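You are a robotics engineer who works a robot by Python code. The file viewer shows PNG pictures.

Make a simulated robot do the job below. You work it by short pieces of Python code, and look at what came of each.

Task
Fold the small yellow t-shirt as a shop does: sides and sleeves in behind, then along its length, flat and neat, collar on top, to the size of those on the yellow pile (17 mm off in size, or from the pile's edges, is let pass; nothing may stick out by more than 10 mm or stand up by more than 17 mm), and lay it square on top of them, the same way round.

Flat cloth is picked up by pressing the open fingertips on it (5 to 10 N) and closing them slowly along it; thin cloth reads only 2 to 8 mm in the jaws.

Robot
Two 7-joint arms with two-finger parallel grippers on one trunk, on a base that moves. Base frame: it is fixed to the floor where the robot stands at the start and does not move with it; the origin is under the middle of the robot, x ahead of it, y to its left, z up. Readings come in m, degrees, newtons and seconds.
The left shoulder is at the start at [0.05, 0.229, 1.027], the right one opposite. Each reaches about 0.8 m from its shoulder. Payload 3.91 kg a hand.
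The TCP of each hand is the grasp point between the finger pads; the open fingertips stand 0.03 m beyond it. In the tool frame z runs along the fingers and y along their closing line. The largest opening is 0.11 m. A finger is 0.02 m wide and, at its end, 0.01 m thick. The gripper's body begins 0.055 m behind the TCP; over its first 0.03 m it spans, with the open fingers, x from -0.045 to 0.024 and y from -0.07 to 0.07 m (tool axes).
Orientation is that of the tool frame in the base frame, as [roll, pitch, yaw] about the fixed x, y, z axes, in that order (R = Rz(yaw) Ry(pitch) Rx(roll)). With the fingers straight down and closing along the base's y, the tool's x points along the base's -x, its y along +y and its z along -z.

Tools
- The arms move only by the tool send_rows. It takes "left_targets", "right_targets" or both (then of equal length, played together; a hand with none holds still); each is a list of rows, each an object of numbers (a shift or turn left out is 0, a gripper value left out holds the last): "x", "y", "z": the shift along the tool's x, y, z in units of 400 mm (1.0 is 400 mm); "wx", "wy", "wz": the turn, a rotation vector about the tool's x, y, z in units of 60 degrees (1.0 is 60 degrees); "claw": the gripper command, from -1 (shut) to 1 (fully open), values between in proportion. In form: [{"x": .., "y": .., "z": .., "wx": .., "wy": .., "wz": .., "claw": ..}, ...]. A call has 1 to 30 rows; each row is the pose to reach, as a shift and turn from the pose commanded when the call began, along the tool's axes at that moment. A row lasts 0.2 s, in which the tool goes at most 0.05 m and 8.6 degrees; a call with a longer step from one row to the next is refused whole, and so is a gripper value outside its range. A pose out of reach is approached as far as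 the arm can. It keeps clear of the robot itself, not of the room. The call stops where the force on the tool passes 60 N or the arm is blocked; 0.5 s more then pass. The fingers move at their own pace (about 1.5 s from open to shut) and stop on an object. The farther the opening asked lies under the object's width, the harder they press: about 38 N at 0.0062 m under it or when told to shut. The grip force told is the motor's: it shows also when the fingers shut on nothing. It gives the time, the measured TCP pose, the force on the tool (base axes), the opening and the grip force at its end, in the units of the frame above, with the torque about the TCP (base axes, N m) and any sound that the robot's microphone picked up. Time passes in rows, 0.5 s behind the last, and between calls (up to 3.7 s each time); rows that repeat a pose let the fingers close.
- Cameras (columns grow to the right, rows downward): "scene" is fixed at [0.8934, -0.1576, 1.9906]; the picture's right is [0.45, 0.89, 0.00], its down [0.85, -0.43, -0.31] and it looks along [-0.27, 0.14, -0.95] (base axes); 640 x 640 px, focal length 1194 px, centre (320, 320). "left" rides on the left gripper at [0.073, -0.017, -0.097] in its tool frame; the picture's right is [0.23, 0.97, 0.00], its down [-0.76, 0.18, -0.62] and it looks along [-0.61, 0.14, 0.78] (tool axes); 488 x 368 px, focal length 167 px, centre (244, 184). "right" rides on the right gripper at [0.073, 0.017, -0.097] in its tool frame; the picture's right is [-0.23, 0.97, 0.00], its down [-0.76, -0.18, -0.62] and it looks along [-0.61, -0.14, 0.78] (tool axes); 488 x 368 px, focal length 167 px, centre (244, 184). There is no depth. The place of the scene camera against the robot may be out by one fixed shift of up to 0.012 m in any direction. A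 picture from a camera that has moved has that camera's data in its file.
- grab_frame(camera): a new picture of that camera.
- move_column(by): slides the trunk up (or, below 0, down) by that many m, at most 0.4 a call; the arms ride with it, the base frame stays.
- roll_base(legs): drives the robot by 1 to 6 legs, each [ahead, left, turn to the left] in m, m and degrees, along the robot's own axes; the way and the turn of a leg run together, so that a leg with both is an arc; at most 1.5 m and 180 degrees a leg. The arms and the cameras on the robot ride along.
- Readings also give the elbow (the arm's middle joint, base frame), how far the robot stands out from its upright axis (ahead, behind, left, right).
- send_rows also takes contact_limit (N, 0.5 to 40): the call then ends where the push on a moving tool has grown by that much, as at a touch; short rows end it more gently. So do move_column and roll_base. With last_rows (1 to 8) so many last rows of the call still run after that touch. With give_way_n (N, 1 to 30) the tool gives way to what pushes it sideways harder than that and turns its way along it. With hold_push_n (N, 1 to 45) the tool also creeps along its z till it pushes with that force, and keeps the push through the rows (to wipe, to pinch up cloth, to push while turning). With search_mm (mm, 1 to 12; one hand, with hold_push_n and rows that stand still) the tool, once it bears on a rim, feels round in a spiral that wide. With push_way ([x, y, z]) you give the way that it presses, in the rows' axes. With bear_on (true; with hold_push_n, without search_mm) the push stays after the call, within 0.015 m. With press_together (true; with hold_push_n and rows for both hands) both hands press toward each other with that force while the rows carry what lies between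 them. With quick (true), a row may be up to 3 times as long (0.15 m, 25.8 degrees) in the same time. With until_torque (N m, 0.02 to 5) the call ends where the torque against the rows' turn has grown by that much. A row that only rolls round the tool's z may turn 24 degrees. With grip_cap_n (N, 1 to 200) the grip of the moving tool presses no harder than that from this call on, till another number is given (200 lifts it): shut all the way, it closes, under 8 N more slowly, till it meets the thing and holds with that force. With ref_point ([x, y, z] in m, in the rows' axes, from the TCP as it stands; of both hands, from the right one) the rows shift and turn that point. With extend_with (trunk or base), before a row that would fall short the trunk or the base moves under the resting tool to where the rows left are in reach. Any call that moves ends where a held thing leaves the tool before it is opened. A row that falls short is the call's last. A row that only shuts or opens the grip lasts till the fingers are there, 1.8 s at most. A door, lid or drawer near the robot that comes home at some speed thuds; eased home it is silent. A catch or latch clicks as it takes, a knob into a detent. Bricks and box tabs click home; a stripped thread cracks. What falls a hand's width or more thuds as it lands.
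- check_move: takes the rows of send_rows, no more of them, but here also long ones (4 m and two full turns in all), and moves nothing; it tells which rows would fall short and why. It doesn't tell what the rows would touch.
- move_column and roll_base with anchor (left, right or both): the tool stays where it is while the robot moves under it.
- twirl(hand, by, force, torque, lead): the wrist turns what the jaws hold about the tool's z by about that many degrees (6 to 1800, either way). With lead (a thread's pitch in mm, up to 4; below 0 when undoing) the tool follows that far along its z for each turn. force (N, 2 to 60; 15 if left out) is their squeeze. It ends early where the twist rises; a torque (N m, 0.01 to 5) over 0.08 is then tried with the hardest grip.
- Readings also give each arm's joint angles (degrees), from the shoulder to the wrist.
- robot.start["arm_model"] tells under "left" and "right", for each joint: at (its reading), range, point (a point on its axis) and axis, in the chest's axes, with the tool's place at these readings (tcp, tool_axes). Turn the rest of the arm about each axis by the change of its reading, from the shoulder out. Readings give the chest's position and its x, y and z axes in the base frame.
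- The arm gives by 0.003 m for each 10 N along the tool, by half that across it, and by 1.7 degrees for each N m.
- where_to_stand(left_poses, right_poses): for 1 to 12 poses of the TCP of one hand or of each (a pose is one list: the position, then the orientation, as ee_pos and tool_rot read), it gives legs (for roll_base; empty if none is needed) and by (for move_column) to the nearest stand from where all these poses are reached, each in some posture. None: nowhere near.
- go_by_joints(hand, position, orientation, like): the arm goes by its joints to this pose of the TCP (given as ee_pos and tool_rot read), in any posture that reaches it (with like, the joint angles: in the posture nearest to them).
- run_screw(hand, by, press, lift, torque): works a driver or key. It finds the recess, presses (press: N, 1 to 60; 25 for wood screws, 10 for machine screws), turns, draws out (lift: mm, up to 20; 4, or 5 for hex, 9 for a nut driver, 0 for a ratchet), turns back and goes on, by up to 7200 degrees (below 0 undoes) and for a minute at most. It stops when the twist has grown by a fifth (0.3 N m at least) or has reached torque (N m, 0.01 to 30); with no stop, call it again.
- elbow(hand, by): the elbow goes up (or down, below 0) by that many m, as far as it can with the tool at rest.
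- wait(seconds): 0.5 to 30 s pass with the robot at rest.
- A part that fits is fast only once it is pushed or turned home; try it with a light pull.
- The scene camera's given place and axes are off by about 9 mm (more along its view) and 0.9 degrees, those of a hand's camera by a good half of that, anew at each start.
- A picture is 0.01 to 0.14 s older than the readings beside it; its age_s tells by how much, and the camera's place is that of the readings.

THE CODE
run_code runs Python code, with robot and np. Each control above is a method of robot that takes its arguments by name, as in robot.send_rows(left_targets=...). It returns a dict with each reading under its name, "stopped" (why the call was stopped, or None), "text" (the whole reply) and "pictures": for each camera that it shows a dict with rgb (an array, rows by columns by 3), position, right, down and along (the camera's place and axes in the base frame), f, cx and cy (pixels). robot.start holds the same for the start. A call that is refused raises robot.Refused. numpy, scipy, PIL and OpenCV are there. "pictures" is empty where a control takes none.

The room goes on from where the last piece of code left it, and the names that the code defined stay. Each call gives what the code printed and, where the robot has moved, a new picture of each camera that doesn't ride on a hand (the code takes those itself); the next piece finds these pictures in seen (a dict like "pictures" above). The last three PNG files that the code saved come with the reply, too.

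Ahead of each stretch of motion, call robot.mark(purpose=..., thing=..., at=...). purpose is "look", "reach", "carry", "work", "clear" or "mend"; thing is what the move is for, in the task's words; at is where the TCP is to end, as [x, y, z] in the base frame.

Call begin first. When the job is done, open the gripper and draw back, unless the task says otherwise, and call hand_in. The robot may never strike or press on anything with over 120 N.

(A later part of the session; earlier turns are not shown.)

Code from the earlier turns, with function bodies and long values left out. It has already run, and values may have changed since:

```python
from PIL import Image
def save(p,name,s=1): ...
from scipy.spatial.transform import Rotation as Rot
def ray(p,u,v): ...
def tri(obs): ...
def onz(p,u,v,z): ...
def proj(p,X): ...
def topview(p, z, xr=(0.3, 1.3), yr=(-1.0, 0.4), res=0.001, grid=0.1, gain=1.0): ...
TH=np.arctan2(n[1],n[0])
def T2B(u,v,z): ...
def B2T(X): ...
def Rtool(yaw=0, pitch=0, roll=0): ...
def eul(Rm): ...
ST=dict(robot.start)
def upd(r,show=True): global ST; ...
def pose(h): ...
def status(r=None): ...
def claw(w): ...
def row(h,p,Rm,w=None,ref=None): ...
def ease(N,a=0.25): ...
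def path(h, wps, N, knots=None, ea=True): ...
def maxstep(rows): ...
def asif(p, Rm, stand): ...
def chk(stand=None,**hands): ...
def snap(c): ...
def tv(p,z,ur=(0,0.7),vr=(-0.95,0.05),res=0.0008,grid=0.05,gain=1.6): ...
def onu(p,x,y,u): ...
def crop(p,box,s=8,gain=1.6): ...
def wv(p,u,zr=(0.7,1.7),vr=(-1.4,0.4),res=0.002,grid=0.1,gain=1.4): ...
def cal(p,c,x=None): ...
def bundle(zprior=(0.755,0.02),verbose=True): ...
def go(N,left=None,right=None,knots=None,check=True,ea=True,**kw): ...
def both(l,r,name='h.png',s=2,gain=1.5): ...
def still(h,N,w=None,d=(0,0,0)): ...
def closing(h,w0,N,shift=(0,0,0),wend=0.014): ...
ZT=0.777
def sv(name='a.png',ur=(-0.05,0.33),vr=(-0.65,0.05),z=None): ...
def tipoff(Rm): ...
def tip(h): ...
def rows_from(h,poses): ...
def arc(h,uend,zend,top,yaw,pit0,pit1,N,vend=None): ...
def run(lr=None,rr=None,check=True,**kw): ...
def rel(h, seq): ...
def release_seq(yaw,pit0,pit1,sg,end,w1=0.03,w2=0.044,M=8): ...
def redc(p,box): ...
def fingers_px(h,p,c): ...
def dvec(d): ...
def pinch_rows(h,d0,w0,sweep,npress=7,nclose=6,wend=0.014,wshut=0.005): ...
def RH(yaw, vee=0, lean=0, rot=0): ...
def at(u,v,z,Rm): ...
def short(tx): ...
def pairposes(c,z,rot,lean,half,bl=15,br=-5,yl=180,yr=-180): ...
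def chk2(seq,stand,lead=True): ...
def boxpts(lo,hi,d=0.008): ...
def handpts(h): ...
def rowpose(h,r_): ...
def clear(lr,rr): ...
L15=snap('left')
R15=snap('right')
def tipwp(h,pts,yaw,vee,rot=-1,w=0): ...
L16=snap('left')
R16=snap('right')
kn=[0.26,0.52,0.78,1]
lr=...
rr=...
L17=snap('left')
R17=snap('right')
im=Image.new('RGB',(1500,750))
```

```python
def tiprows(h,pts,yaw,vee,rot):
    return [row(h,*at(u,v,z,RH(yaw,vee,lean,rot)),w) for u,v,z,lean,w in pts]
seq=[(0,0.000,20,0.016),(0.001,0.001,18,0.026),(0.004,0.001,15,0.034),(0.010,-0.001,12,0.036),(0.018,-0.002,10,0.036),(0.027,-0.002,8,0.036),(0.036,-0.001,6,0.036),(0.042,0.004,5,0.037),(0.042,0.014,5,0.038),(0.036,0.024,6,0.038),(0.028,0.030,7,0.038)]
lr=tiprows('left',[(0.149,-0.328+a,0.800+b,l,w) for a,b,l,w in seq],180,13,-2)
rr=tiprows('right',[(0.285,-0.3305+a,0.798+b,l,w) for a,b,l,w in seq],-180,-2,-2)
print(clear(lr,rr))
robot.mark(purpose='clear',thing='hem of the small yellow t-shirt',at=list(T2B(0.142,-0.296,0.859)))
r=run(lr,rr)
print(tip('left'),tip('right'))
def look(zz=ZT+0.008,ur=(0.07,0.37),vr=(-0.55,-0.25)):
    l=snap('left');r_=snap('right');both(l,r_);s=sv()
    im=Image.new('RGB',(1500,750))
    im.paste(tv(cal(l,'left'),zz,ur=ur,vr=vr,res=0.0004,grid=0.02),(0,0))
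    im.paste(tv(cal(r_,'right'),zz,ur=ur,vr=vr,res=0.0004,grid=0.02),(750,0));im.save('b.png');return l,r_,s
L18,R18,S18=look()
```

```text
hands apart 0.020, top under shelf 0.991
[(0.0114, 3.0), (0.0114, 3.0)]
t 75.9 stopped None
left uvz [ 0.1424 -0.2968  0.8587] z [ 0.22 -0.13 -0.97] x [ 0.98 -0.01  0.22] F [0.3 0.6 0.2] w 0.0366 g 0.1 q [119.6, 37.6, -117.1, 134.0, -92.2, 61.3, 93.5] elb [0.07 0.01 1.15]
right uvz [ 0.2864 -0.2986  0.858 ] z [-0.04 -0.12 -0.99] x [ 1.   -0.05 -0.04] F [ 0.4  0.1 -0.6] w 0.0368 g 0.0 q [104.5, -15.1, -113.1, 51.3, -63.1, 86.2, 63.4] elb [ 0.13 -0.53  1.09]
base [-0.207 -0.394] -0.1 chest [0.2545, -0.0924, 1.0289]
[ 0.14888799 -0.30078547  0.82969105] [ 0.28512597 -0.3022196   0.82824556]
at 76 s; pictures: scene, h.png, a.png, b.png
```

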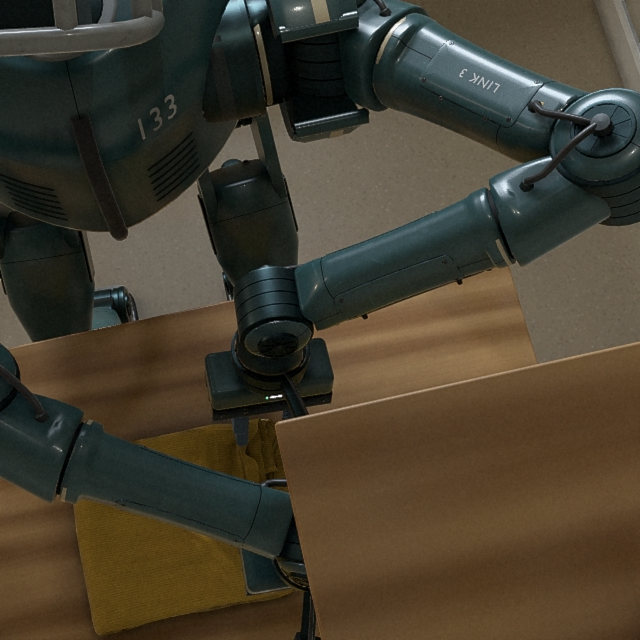

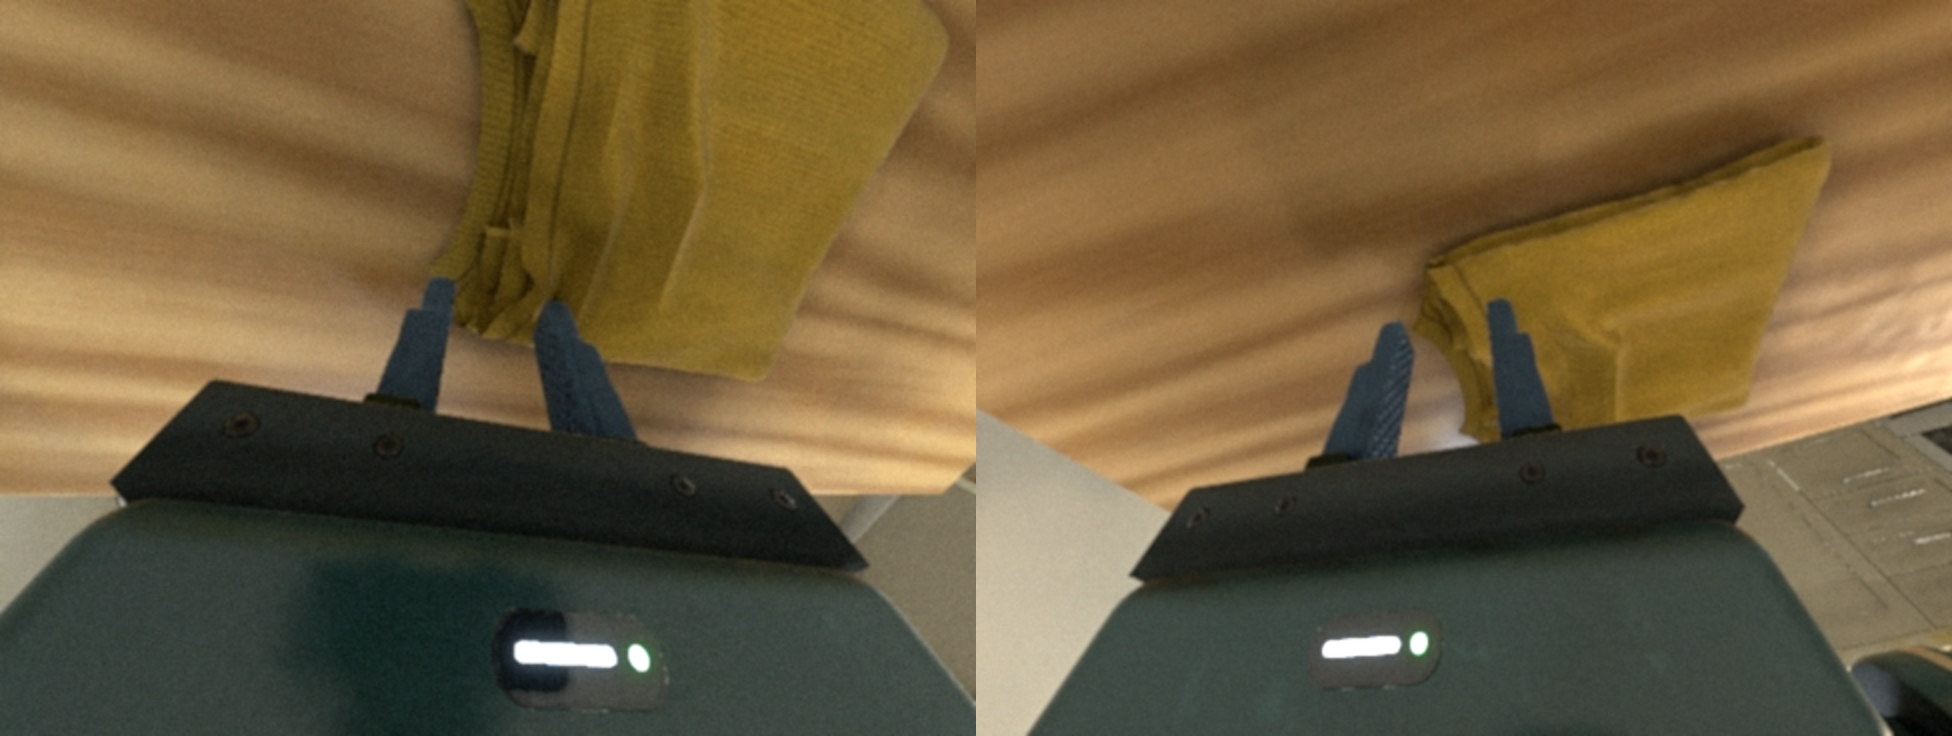

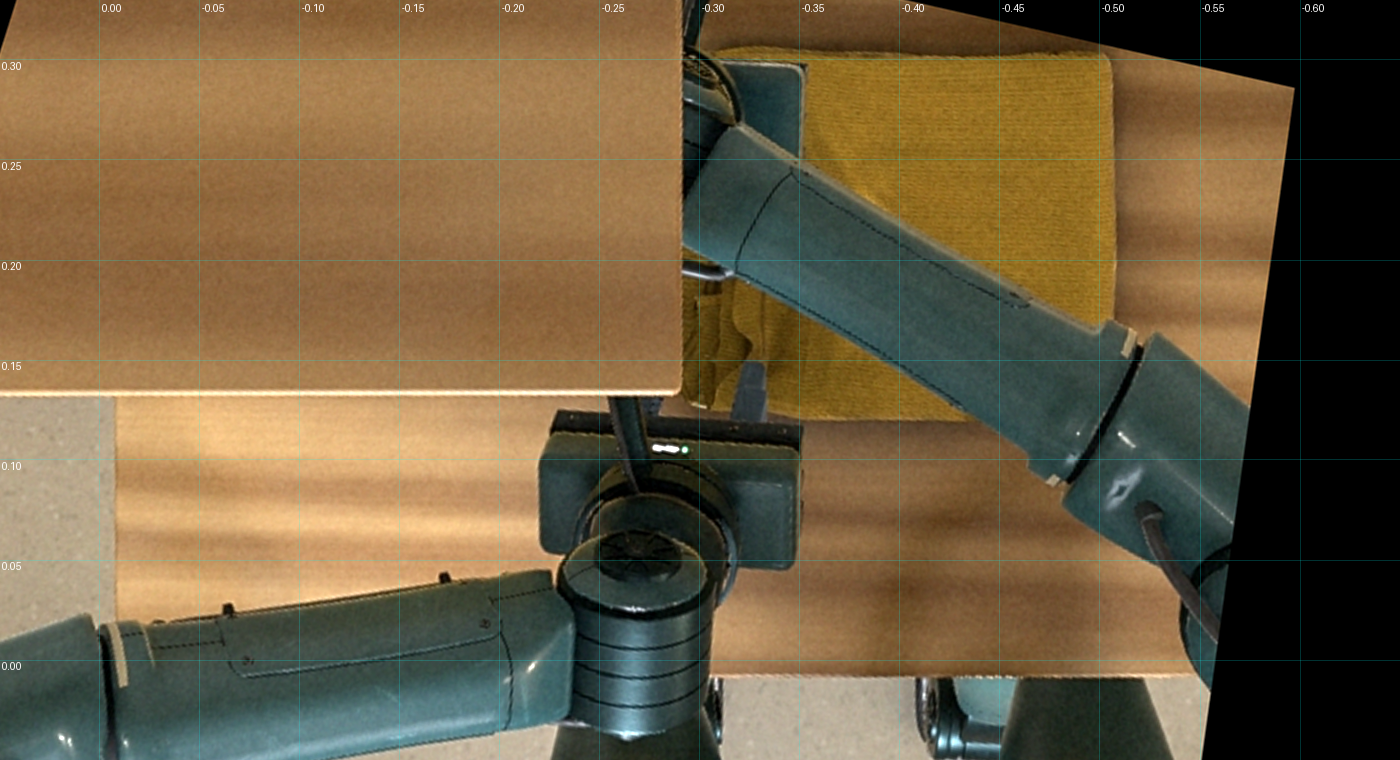

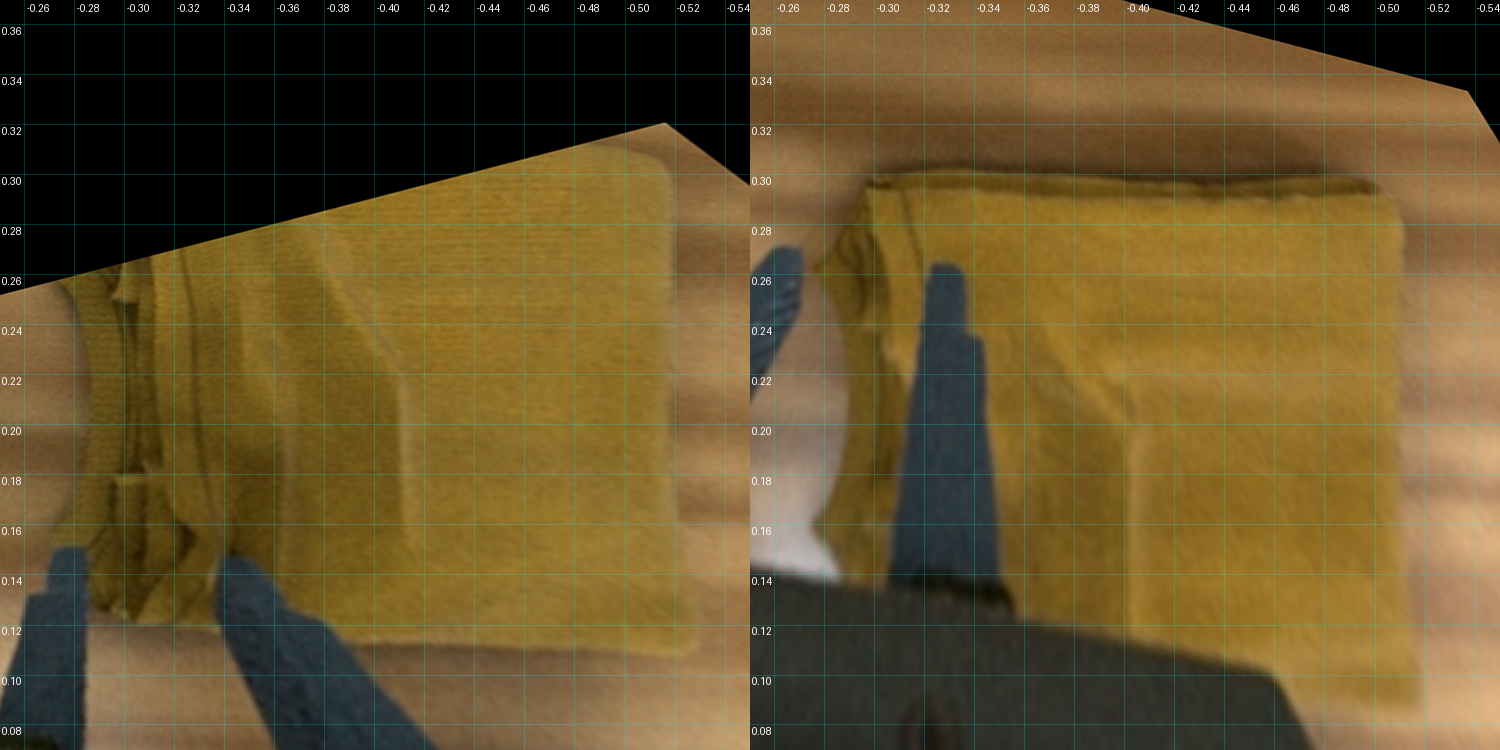

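```python
def pinch2(h,u,v,z,Rm,w0,sweep,ndown=5,nstill=4,nclose=7,wend=0.018,wshut=0.009):
    q,_=at(u,v,z,Rm);out=path(h,[(q,Rm,w0)],ndown);out+=[row(h,q,Rm,w0)]*nstill;sw=dvec(sweep)
    for i in range(2*nclose):
        w=w0+(wend-w0)*(i//2+1)/nclose;ws=w0+(wend-w0)*(i+1)/(2*nclose)
        out.append(row(h,q+sw*(w0-ws)/2,Rm,w))
    out.append(row(h,q+sw*(w0-(wend+wshut)/2)/2,Rm,0))
    return out+[row(h,q+sw*(w0-wshut)/2,Rm,0)]*2
lr=pinch2('left',0.1435,-0.3005,0.791,RH(180,13,5,-1.5),0.040,(0,-1,0),wend=0.0185)
rr=pinch2('right',0.281,-0.306,0.786,RH(-180,-2,5,-1.5),0.040,(0,-1,0),wend=0.0185)
print(clear(lr,rr),len(lr))
robot.mark(purpose='reach',thing='collar end of the folded small yellow t-shirt',at=list(T2B(0.138,-0.314,0.815)))
r=run(lr,rr,hold_push_n=7)
print(tip('left'),tip('right'),ST['left_torque'],ST['right_torque'])
L19,R19,S19=look()
im=Image.new('RGB',(1600,800));im.paste(crop(L19,(195,90,295,190),8,1.8),(0,0));im.paste(crop(R19,(180,110,280,210),8,1.8),(800,0));im.save('b.png')
```

```text
hands apart 0.020, top under shelf 0.986 26
[(0.0095, 0.6), (0.0104, 0.53)]
t 83.4 stopped None
left uvz [ 0.1377 -0.3132  0.8179] z [ 0.23 -0.09 -0.97] x [ 0.97 -0.01  0.23] F [1.1 2.3 6. ] w 0.0078 g 5.1 q [113.1, 30.5, -118.8, 132.9, -101.6, 62.0, 102.5] elb [ 0.1  -0.02  1.13]
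right uvz [ 0.281 -0.319  0.813] z [-0.02 -0.08 -1.  ] x [ 1.   -0.03 -0.02] F [-0.   1.3  7.2] w 0.0038 g 33.9 q [101.8, -9.3, -115.1, 61.5, -66.6, 77.8, 66.2] elb [ 0.15 -0.56  1.08]
base [-0.207 -0.394] -0.1 chest [0.2539, -0.0919, 1.0288]
[ 0.14463201 -0.31581578  0.78883551] [ 0.28023007 -0.32151852  0.78311291] [-0.05, 0.05, -0.02] [-0.04, 0.04, 0.01]
at 84 s; pictures: scene, h.png, a.png, b.png
```

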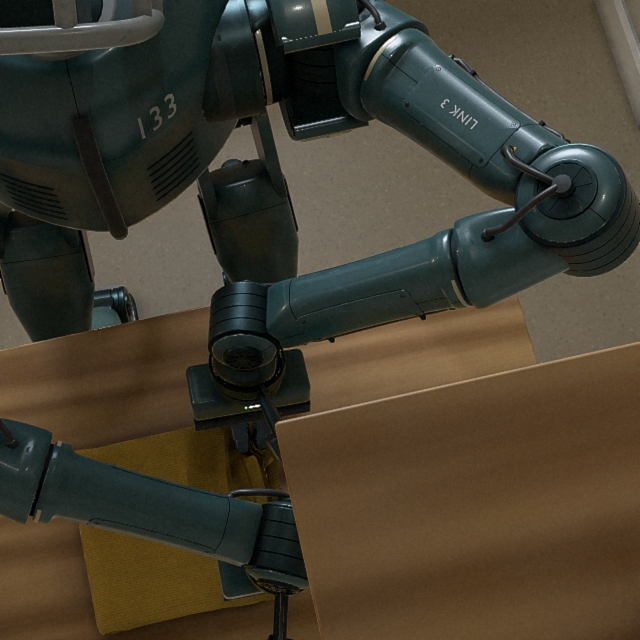

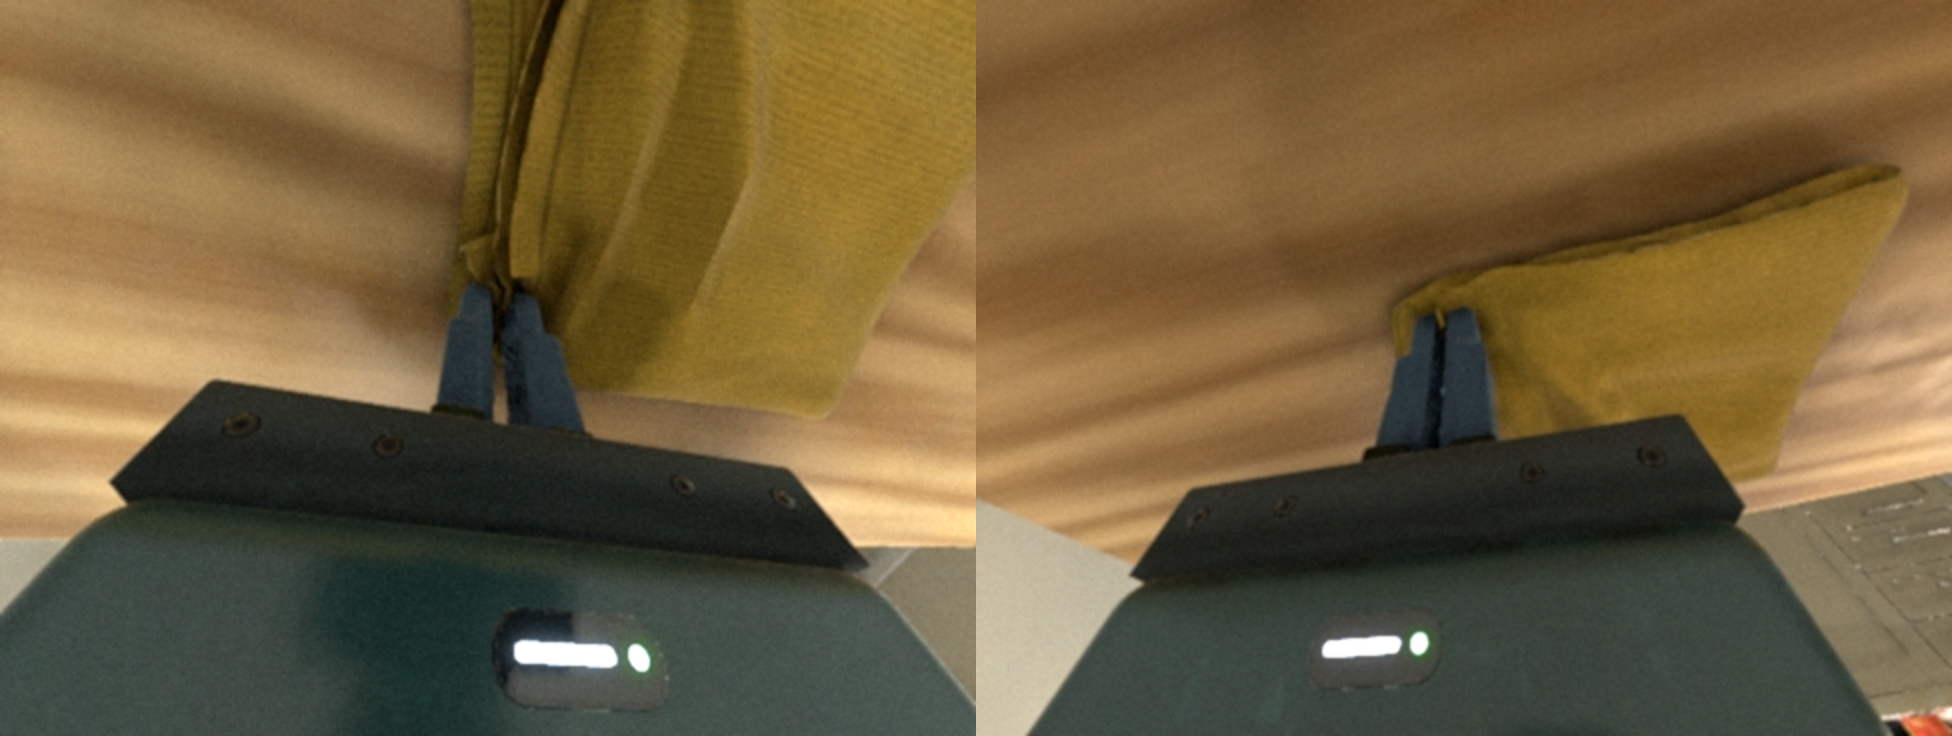

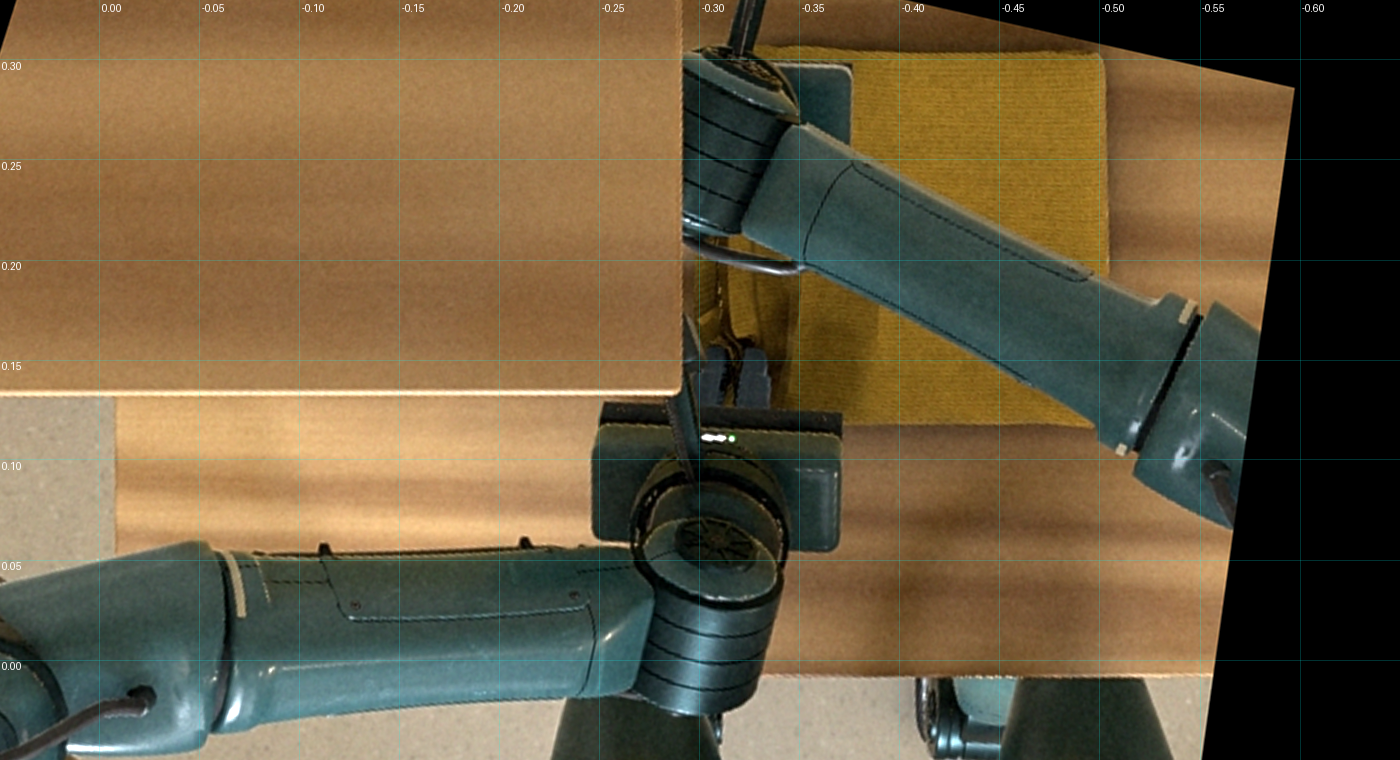

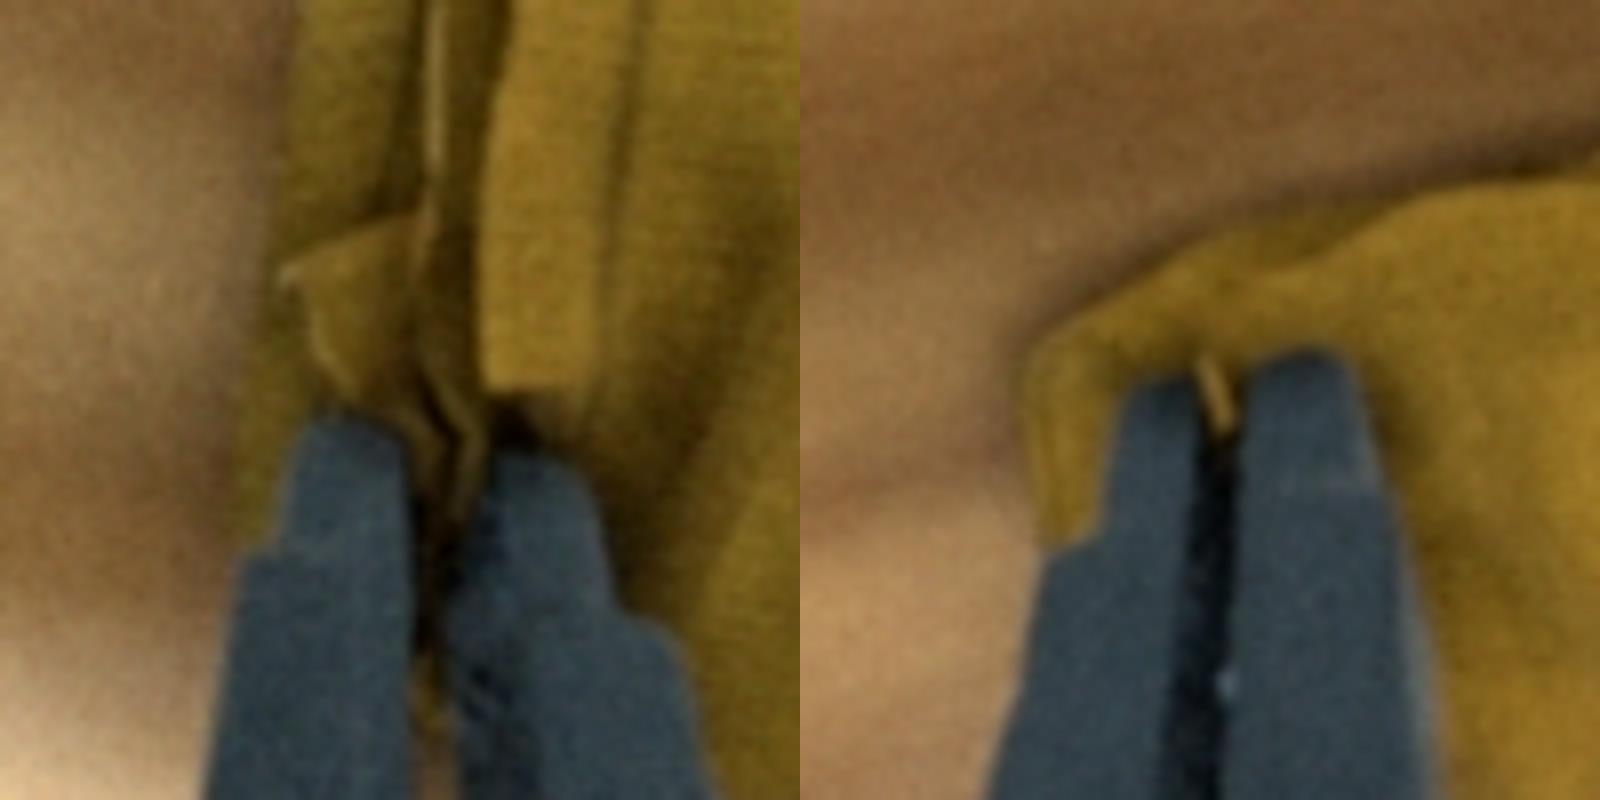

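```python
L20=snap('left');R20=snap('right')
im=Image.new('RGB',(1600,1400))
for j,(l,r_) in enumerate([(L18,R18),(L20,R20)]):
    im.paste(tv(cal(l,'left'),ZT+0.004,ur=(0.10,0.24),vr=(-0.40,-0.24),res=0.0002,grid=0.02,gain=2.0),(0,700*j))
    im.paste(tv(cal(r_,'right'),ZT+0.004,ur=(0.19,0.33),vr=(-0.40,-0.24),res=0.0002,grid=0.02,gain=1.8),(800,700*j))
im.save('a.png')
im=Image.new('RGB',(1400,1200));im.paste(crop(S18,(210,400,310,570),7,2.6),(0,0));im.paste(crop(S19,(210,400,310,570),7,2.6),(700,0));im.save('b.png')
```

```text
at 84 s; pictures: a.png, b.png
```

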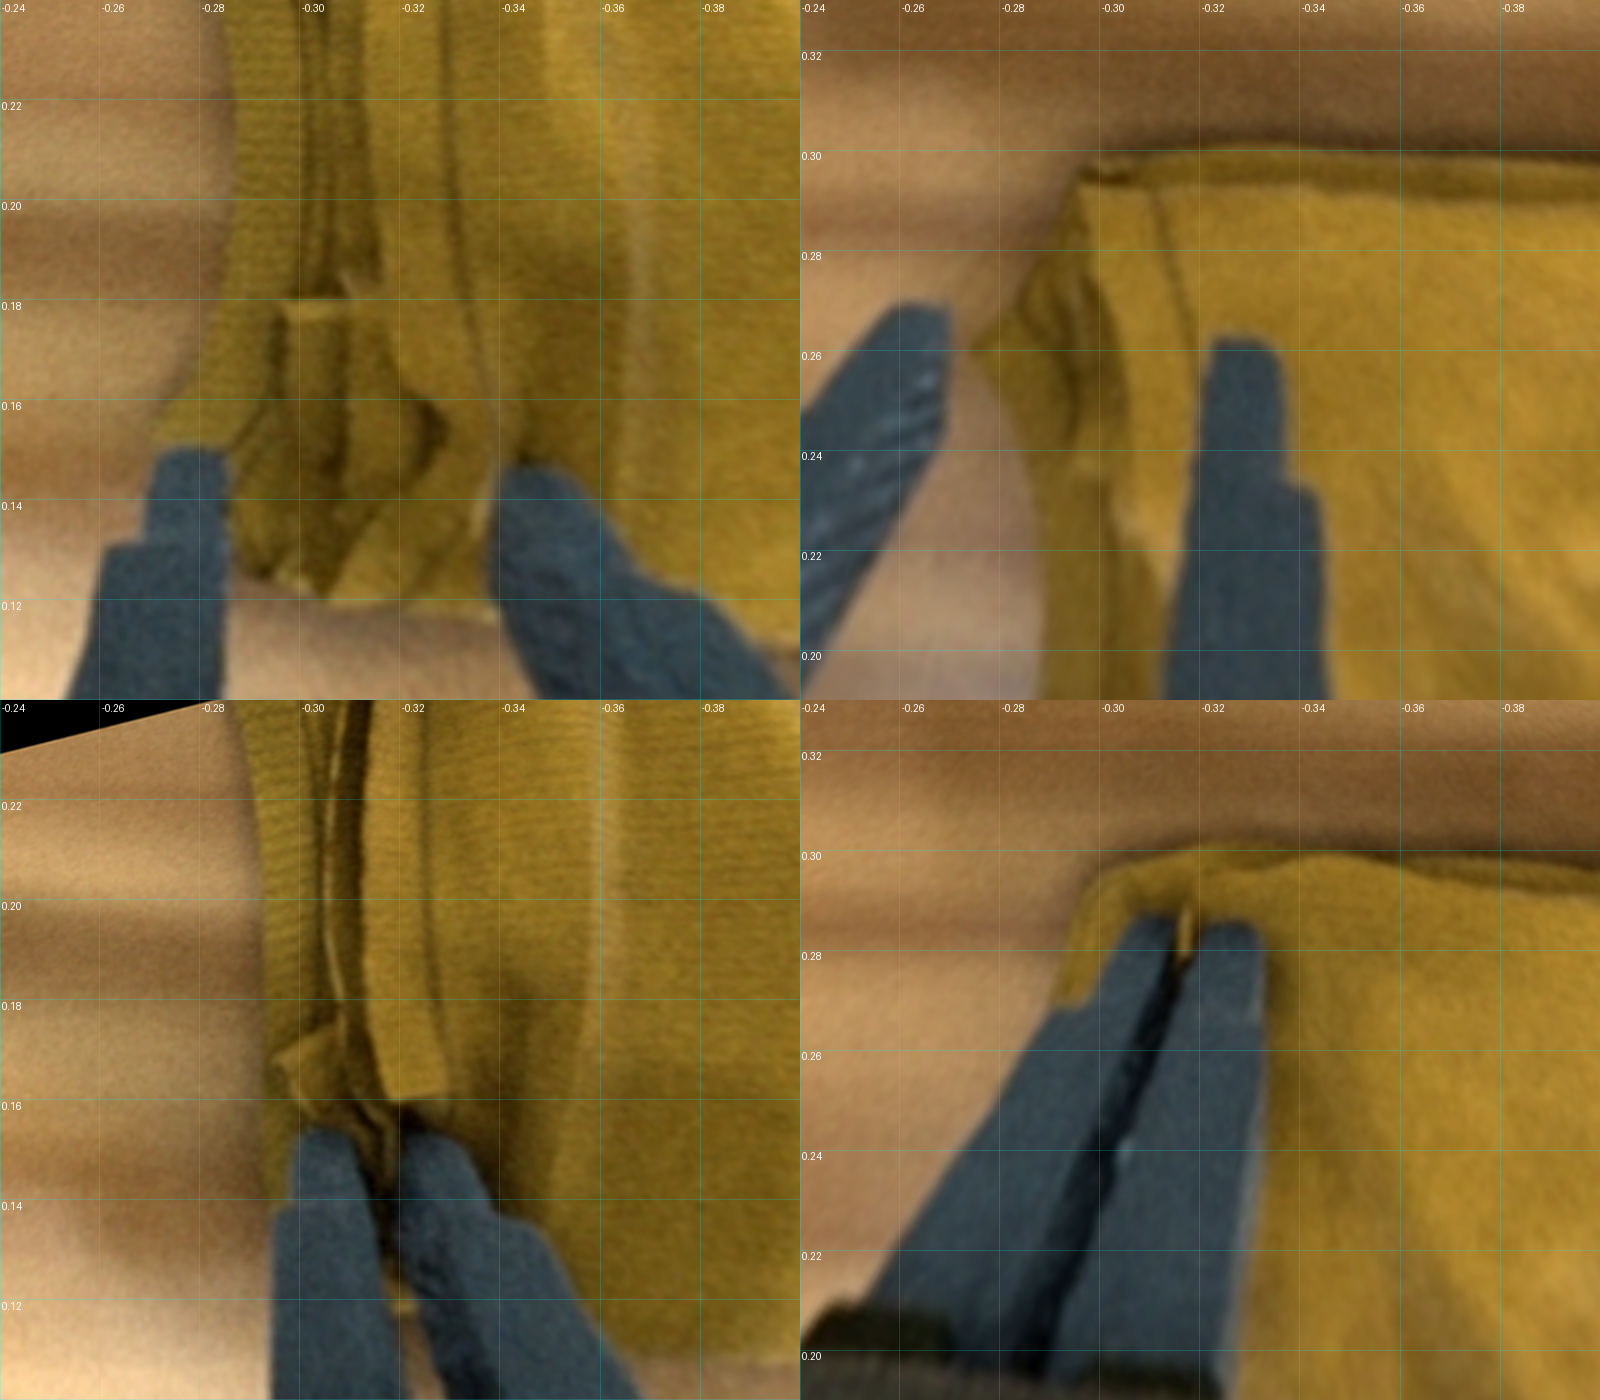

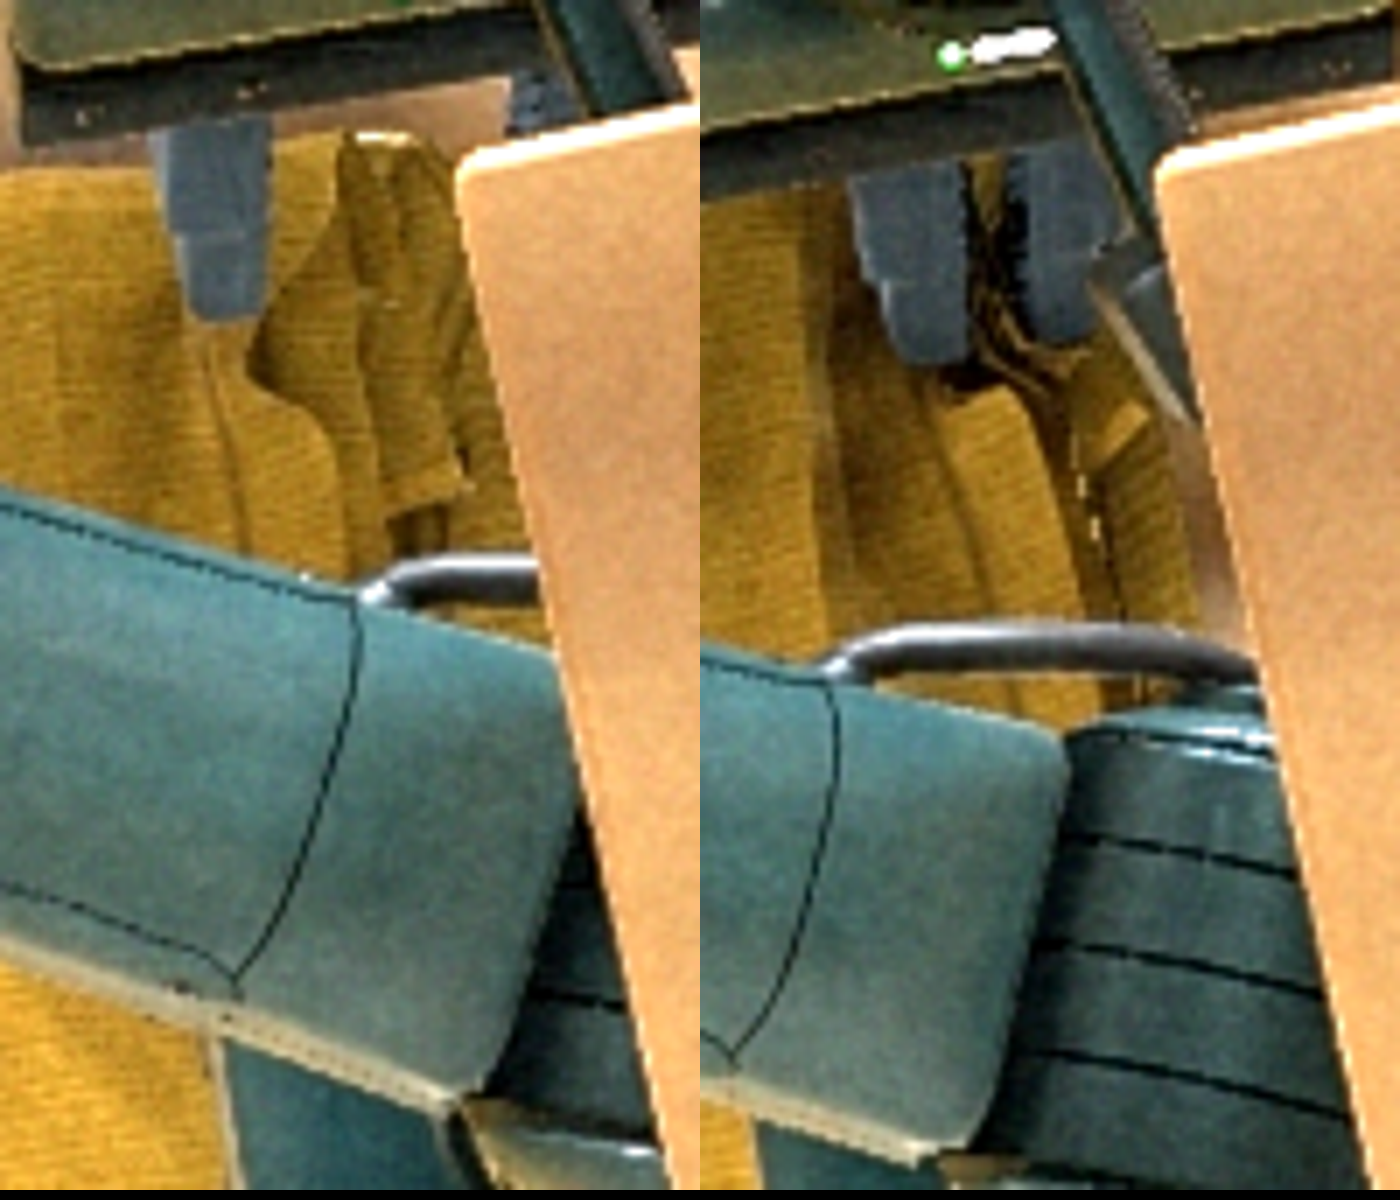

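```python
seq=[(0.2802,-0.3205,0.788,-2,5,0.014),(0.279,-0.317,0.793,-3,6,0.022),(0.277,-0.314,0.800,-4,7,0.031),(0.275,-0.314,0.806,-5,8,0.031),(0.274,-0.315,0.808,-5,8,0.031)]
rr=[row('right',*at(u,v,z,RH(-180,b,l,-1.5)),w) for u,v,z,b,l,w in seq]
print(clear(still('left',5),rr))
robot.mark(purpose='mend',thing='pinch the far shoulder of the small yellow t-shirt anew',at=list(T2B(0.277,-0.311,0.838)))
r=run(None,rr)
print(tip('left'),tip('right'))
L21=snap('left');R21=snap('right');both(L21,R21)
def close_up(l,r_,name='a.png'):
    im=Image.new('RGB',(1600,700))
    im.paste(tv(cal(l,'left'),ZT+0.004,ur=(0.10,0.24),vr=(-0.40,-0.24),res=0.0002,grid=0.02,gain=2.0),(0,0))
    im.paste(tv(cal(r_,'right'),ZT+0.004,ur=(0.19,0.33),vr=(-0.40,-0.24),res=0.0002,grid=0.02,gain=1.8),(800,0));im.save(name)
close_up(L21,R21);print(B2T(cal(R21,'right')['position']))
```

```text
hands apart 0.021, top under shelf 0.967
[(0.0079, 1.41)]
t 85.2 stopped None
left uvz [ 0.1377 -0.3135  0.8178] z [ 0.23 -0.09 -0.97] x [ 0.97 -0.01  0.23] F [0.7 2.2 6.7] w 0.008 g 5.3 q [113.1, 30.4, -118.8, 132.9, -101.6, 62.0, 102.5] elb [ 0.1  -0.02  1.13]
right uvz [ 0.2775 -0.312   0.8347] z [-0.1  -0.14 -0.99] x [ 1.   -0.03 -0.09] F [ 0.3  0.1 -0.6] w 0.0315 g 0.1 q [102.0, -13.2, -113.7, 53.8, -63.2, 86.1, 62.8] elb [ 0.14 -0.54  1.08]
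base [-0.207 -0.394] -0.1 chest [0.2542, -0.0922, 1.0289]
[ 0.14470411 -0.31610699  0.78873551] [ 0.27454506 -0.31604263  0.8051238 ]
[ 0.36289918 -0.32406504  0.93100123]
at 85 s; pictures: scene, h.png, a.png
```

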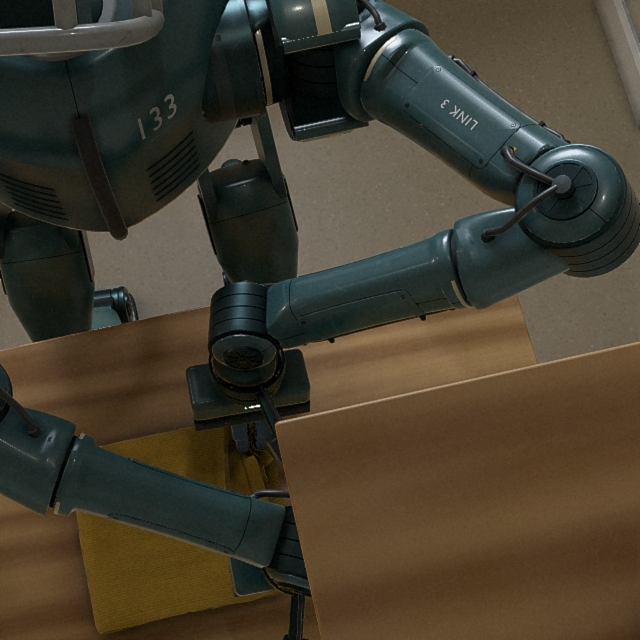

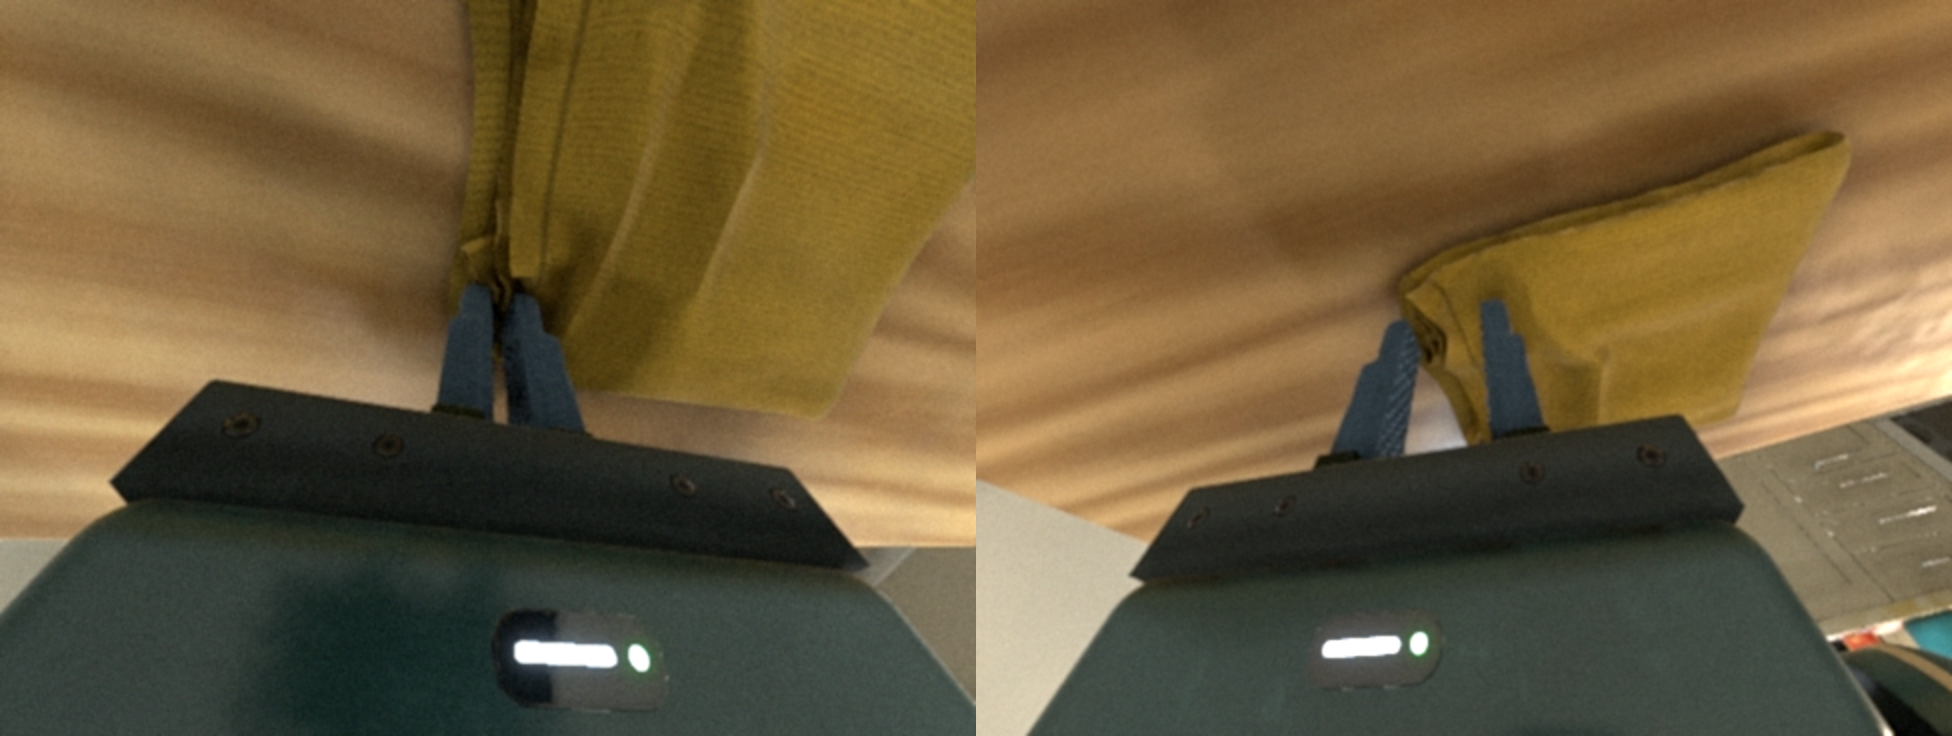

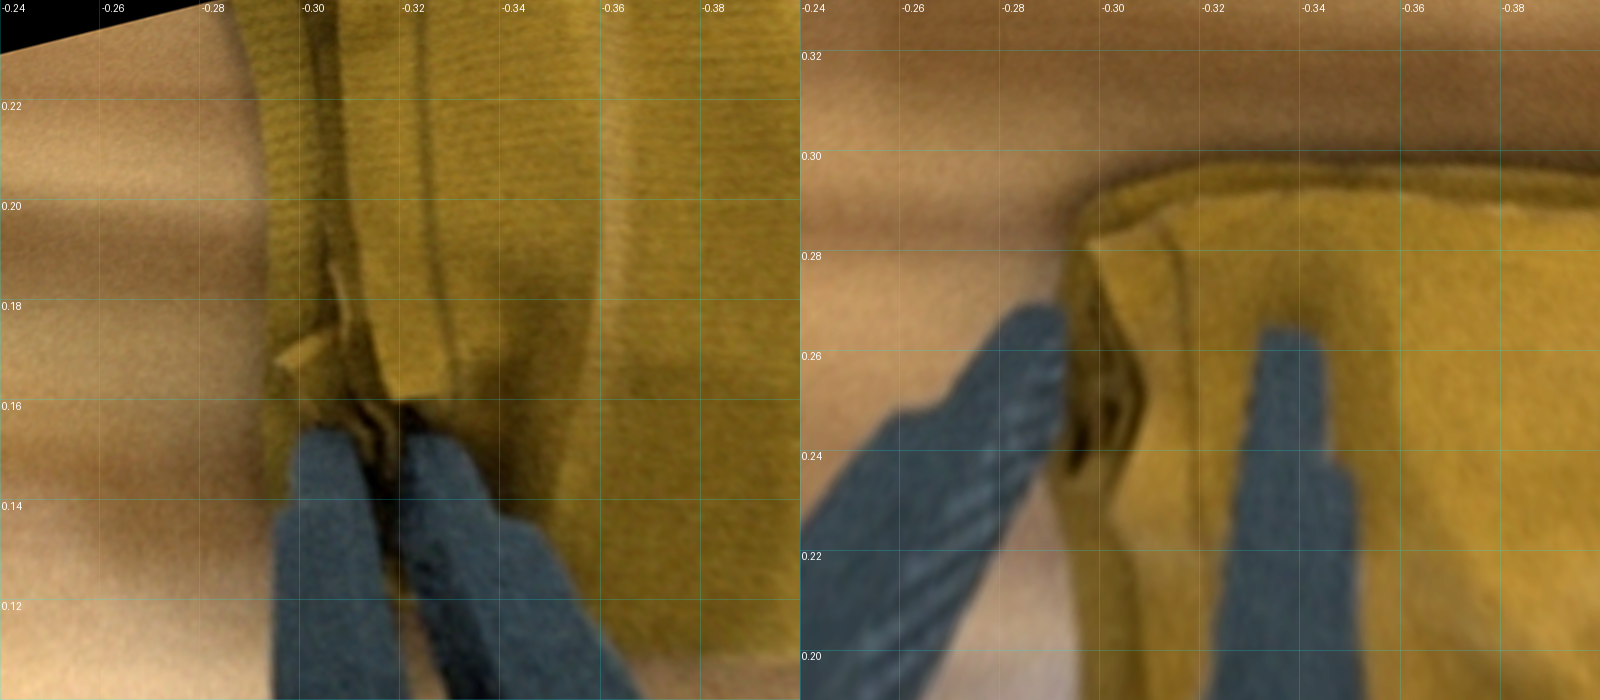

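```python
Rm=RH(-180,-5,8,-1.5);q,_=at(0.2745,-0.3155,0.788,Rm)
rr=path('right',[(q,Rm,0.0315)],4)+[row('right',q,Rm,0.0315)]*4
robot.mark(purpose='mend',thing='pinch the far shoulder of the small yellow t-shirt anew',at=list(q))
t0=np.array(ST['right_torque'])
r=run(None,rr,hold_push_n=8)
print(tip('right'),Rot.from_euler('z',-TH).apply(np.array(ST['right_torque'])-t0).round(3))
L22=snap('left');R22=snap('right');close_up(L22,R22)
```

```text
[(0.0052, 0.16)]
t 86.9 stopped None
left uvz [ 0.1375 -0.3137  0.8177] z [ 0.23 -0.09 -0.97] x [ 0.97 -0.01  0.23] F [0.7 1.9 6.6] w 0.0078 g 5.3 q [113.1, 30.4, -118.8, 132.9, -101.7, 62.0, 102.6] elb [ 0.11 -0.02  1.13]
right uvz [ 0.2764 -0.3119  0.8111] z [-0.09 -0.14 -0.99] x [ 1.   -0.05 -0.08] F [0.9 0.9 8.9] w 0.0306 g 0.0 q [99.9, -13.7, -115.2, 54.1, -64.7, 83.9, 64.2] elb [ 0.14 -0.53  1.07]
base [-0.207 -0.394] -0.1 chest [0.2537, -0.0921, 1.0288]
[ 0.27385671 -0.31623327  0.7815251 ] [ 0.002 -0.01   0.   ]
at 87 s; pictures: scene, a.png
```

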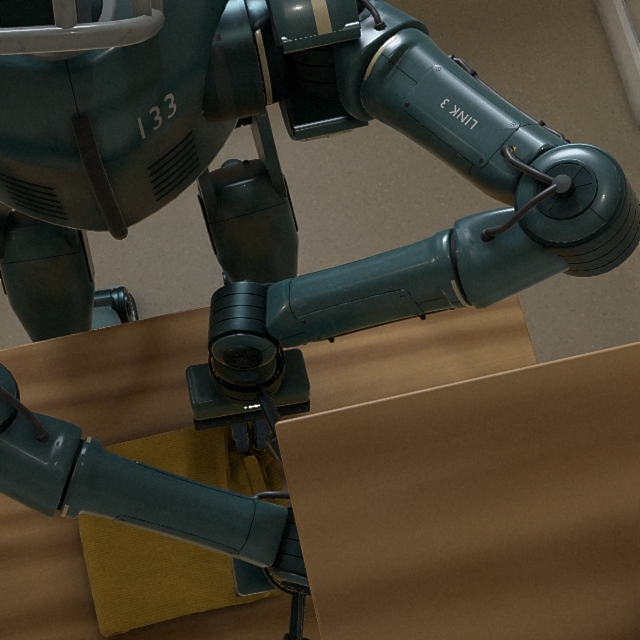

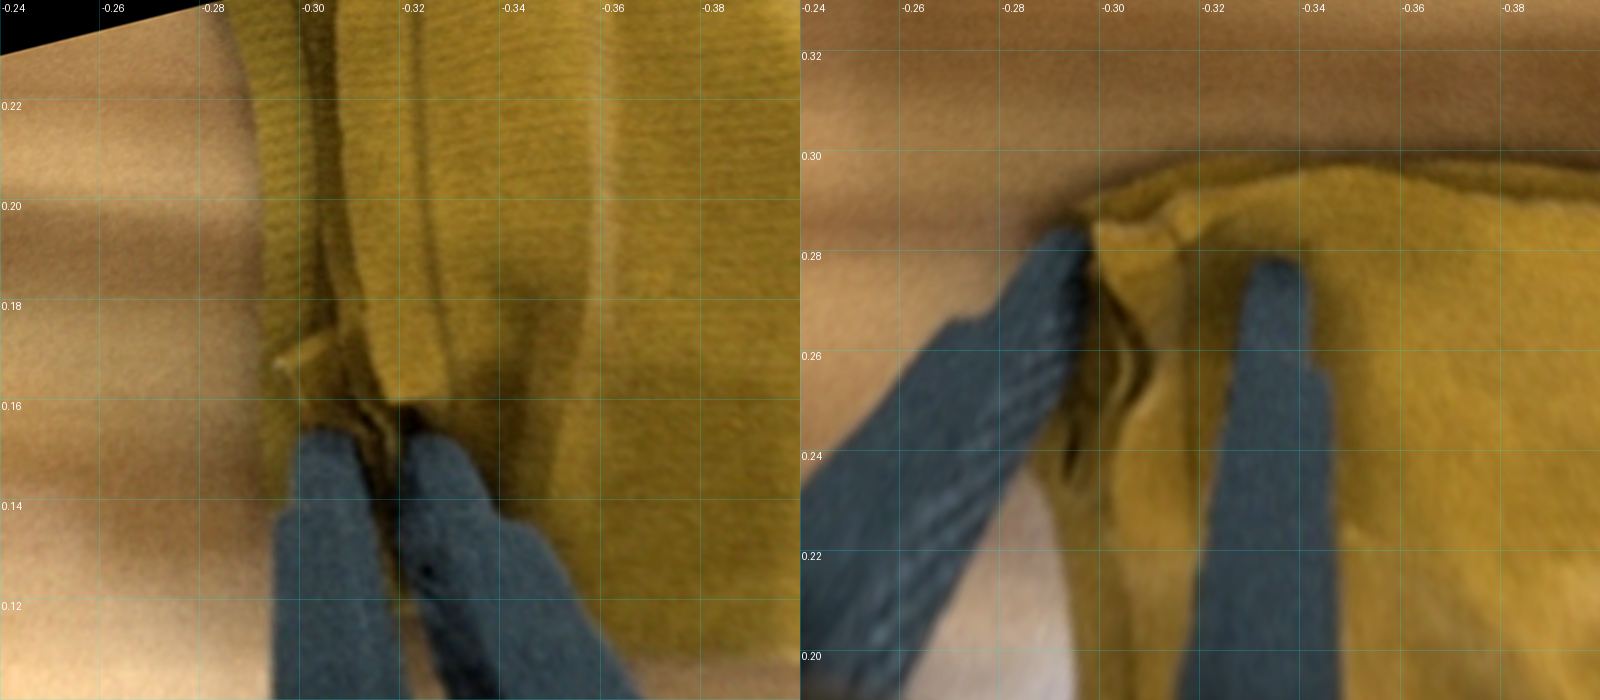

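```python
a=tip('right');w0=0.031;rr=[]
def rw(ws,w,lean): return row('right',*at(a[0],a[1]-(w0-ws)/2,a[2],RH(-180,-5,lean,-1.5)),w)
rr+=[rw(w0,w0,8)]
for i in range(10):
    w=w0-0.0033*(i//2+1);ws=w0-0.00165*(i+1);rr.append(rw(ws,w,8+0.75*(i+1)))
rr+=[rw(0.011,0,16.5),rw(0.008,0,17),rw(0.008,0,17),rw(0.008,0,17)]
print(clear(still('left',len(rr)),rr))
r=run(None,rr,hold_push_n=8)
print(tip('right'))
L23=snap('left');R23=snap('right');both(L23,R23);close_up(L23,R23)
```

```text
hands apart 0.021, top under shelf 0.941
[(0.0013, 1.0)]
t 90.7 stopped None
left uvz [ 0.1375 -0.3136  0.8178] z [ 0.23 -0.09 -0.97] x [ 0.97 -0.01  0.23] F [0.7 1.6 6.6] w 0.0078 g 5.1 q [113.1, 30.4, -118.8, 132.9, -101.6, 62.0, 102.5] elb [ 0.11 -0.02  1.13]
right uvz [ 0.2763 -0.3185  0.8119] z [-0.09 -0.28 -0.96] x [ 1.   -0.05 -0.08] F [0.7 1.7 7.1] w 0.0077 g 9.3 q [99.1, -18.6, -117.9, 47.4, -65.3, 91.1, 62.4] elb [ 0.13 -0.51  1.06]
base [-0.207 -0.394] -0.1 chest [0.2539, -0.092, 1.0288]
[ 0.27356736 -0.32693246  0.78323213]
at 91 s; pictures: scene, h.png, a.png
```

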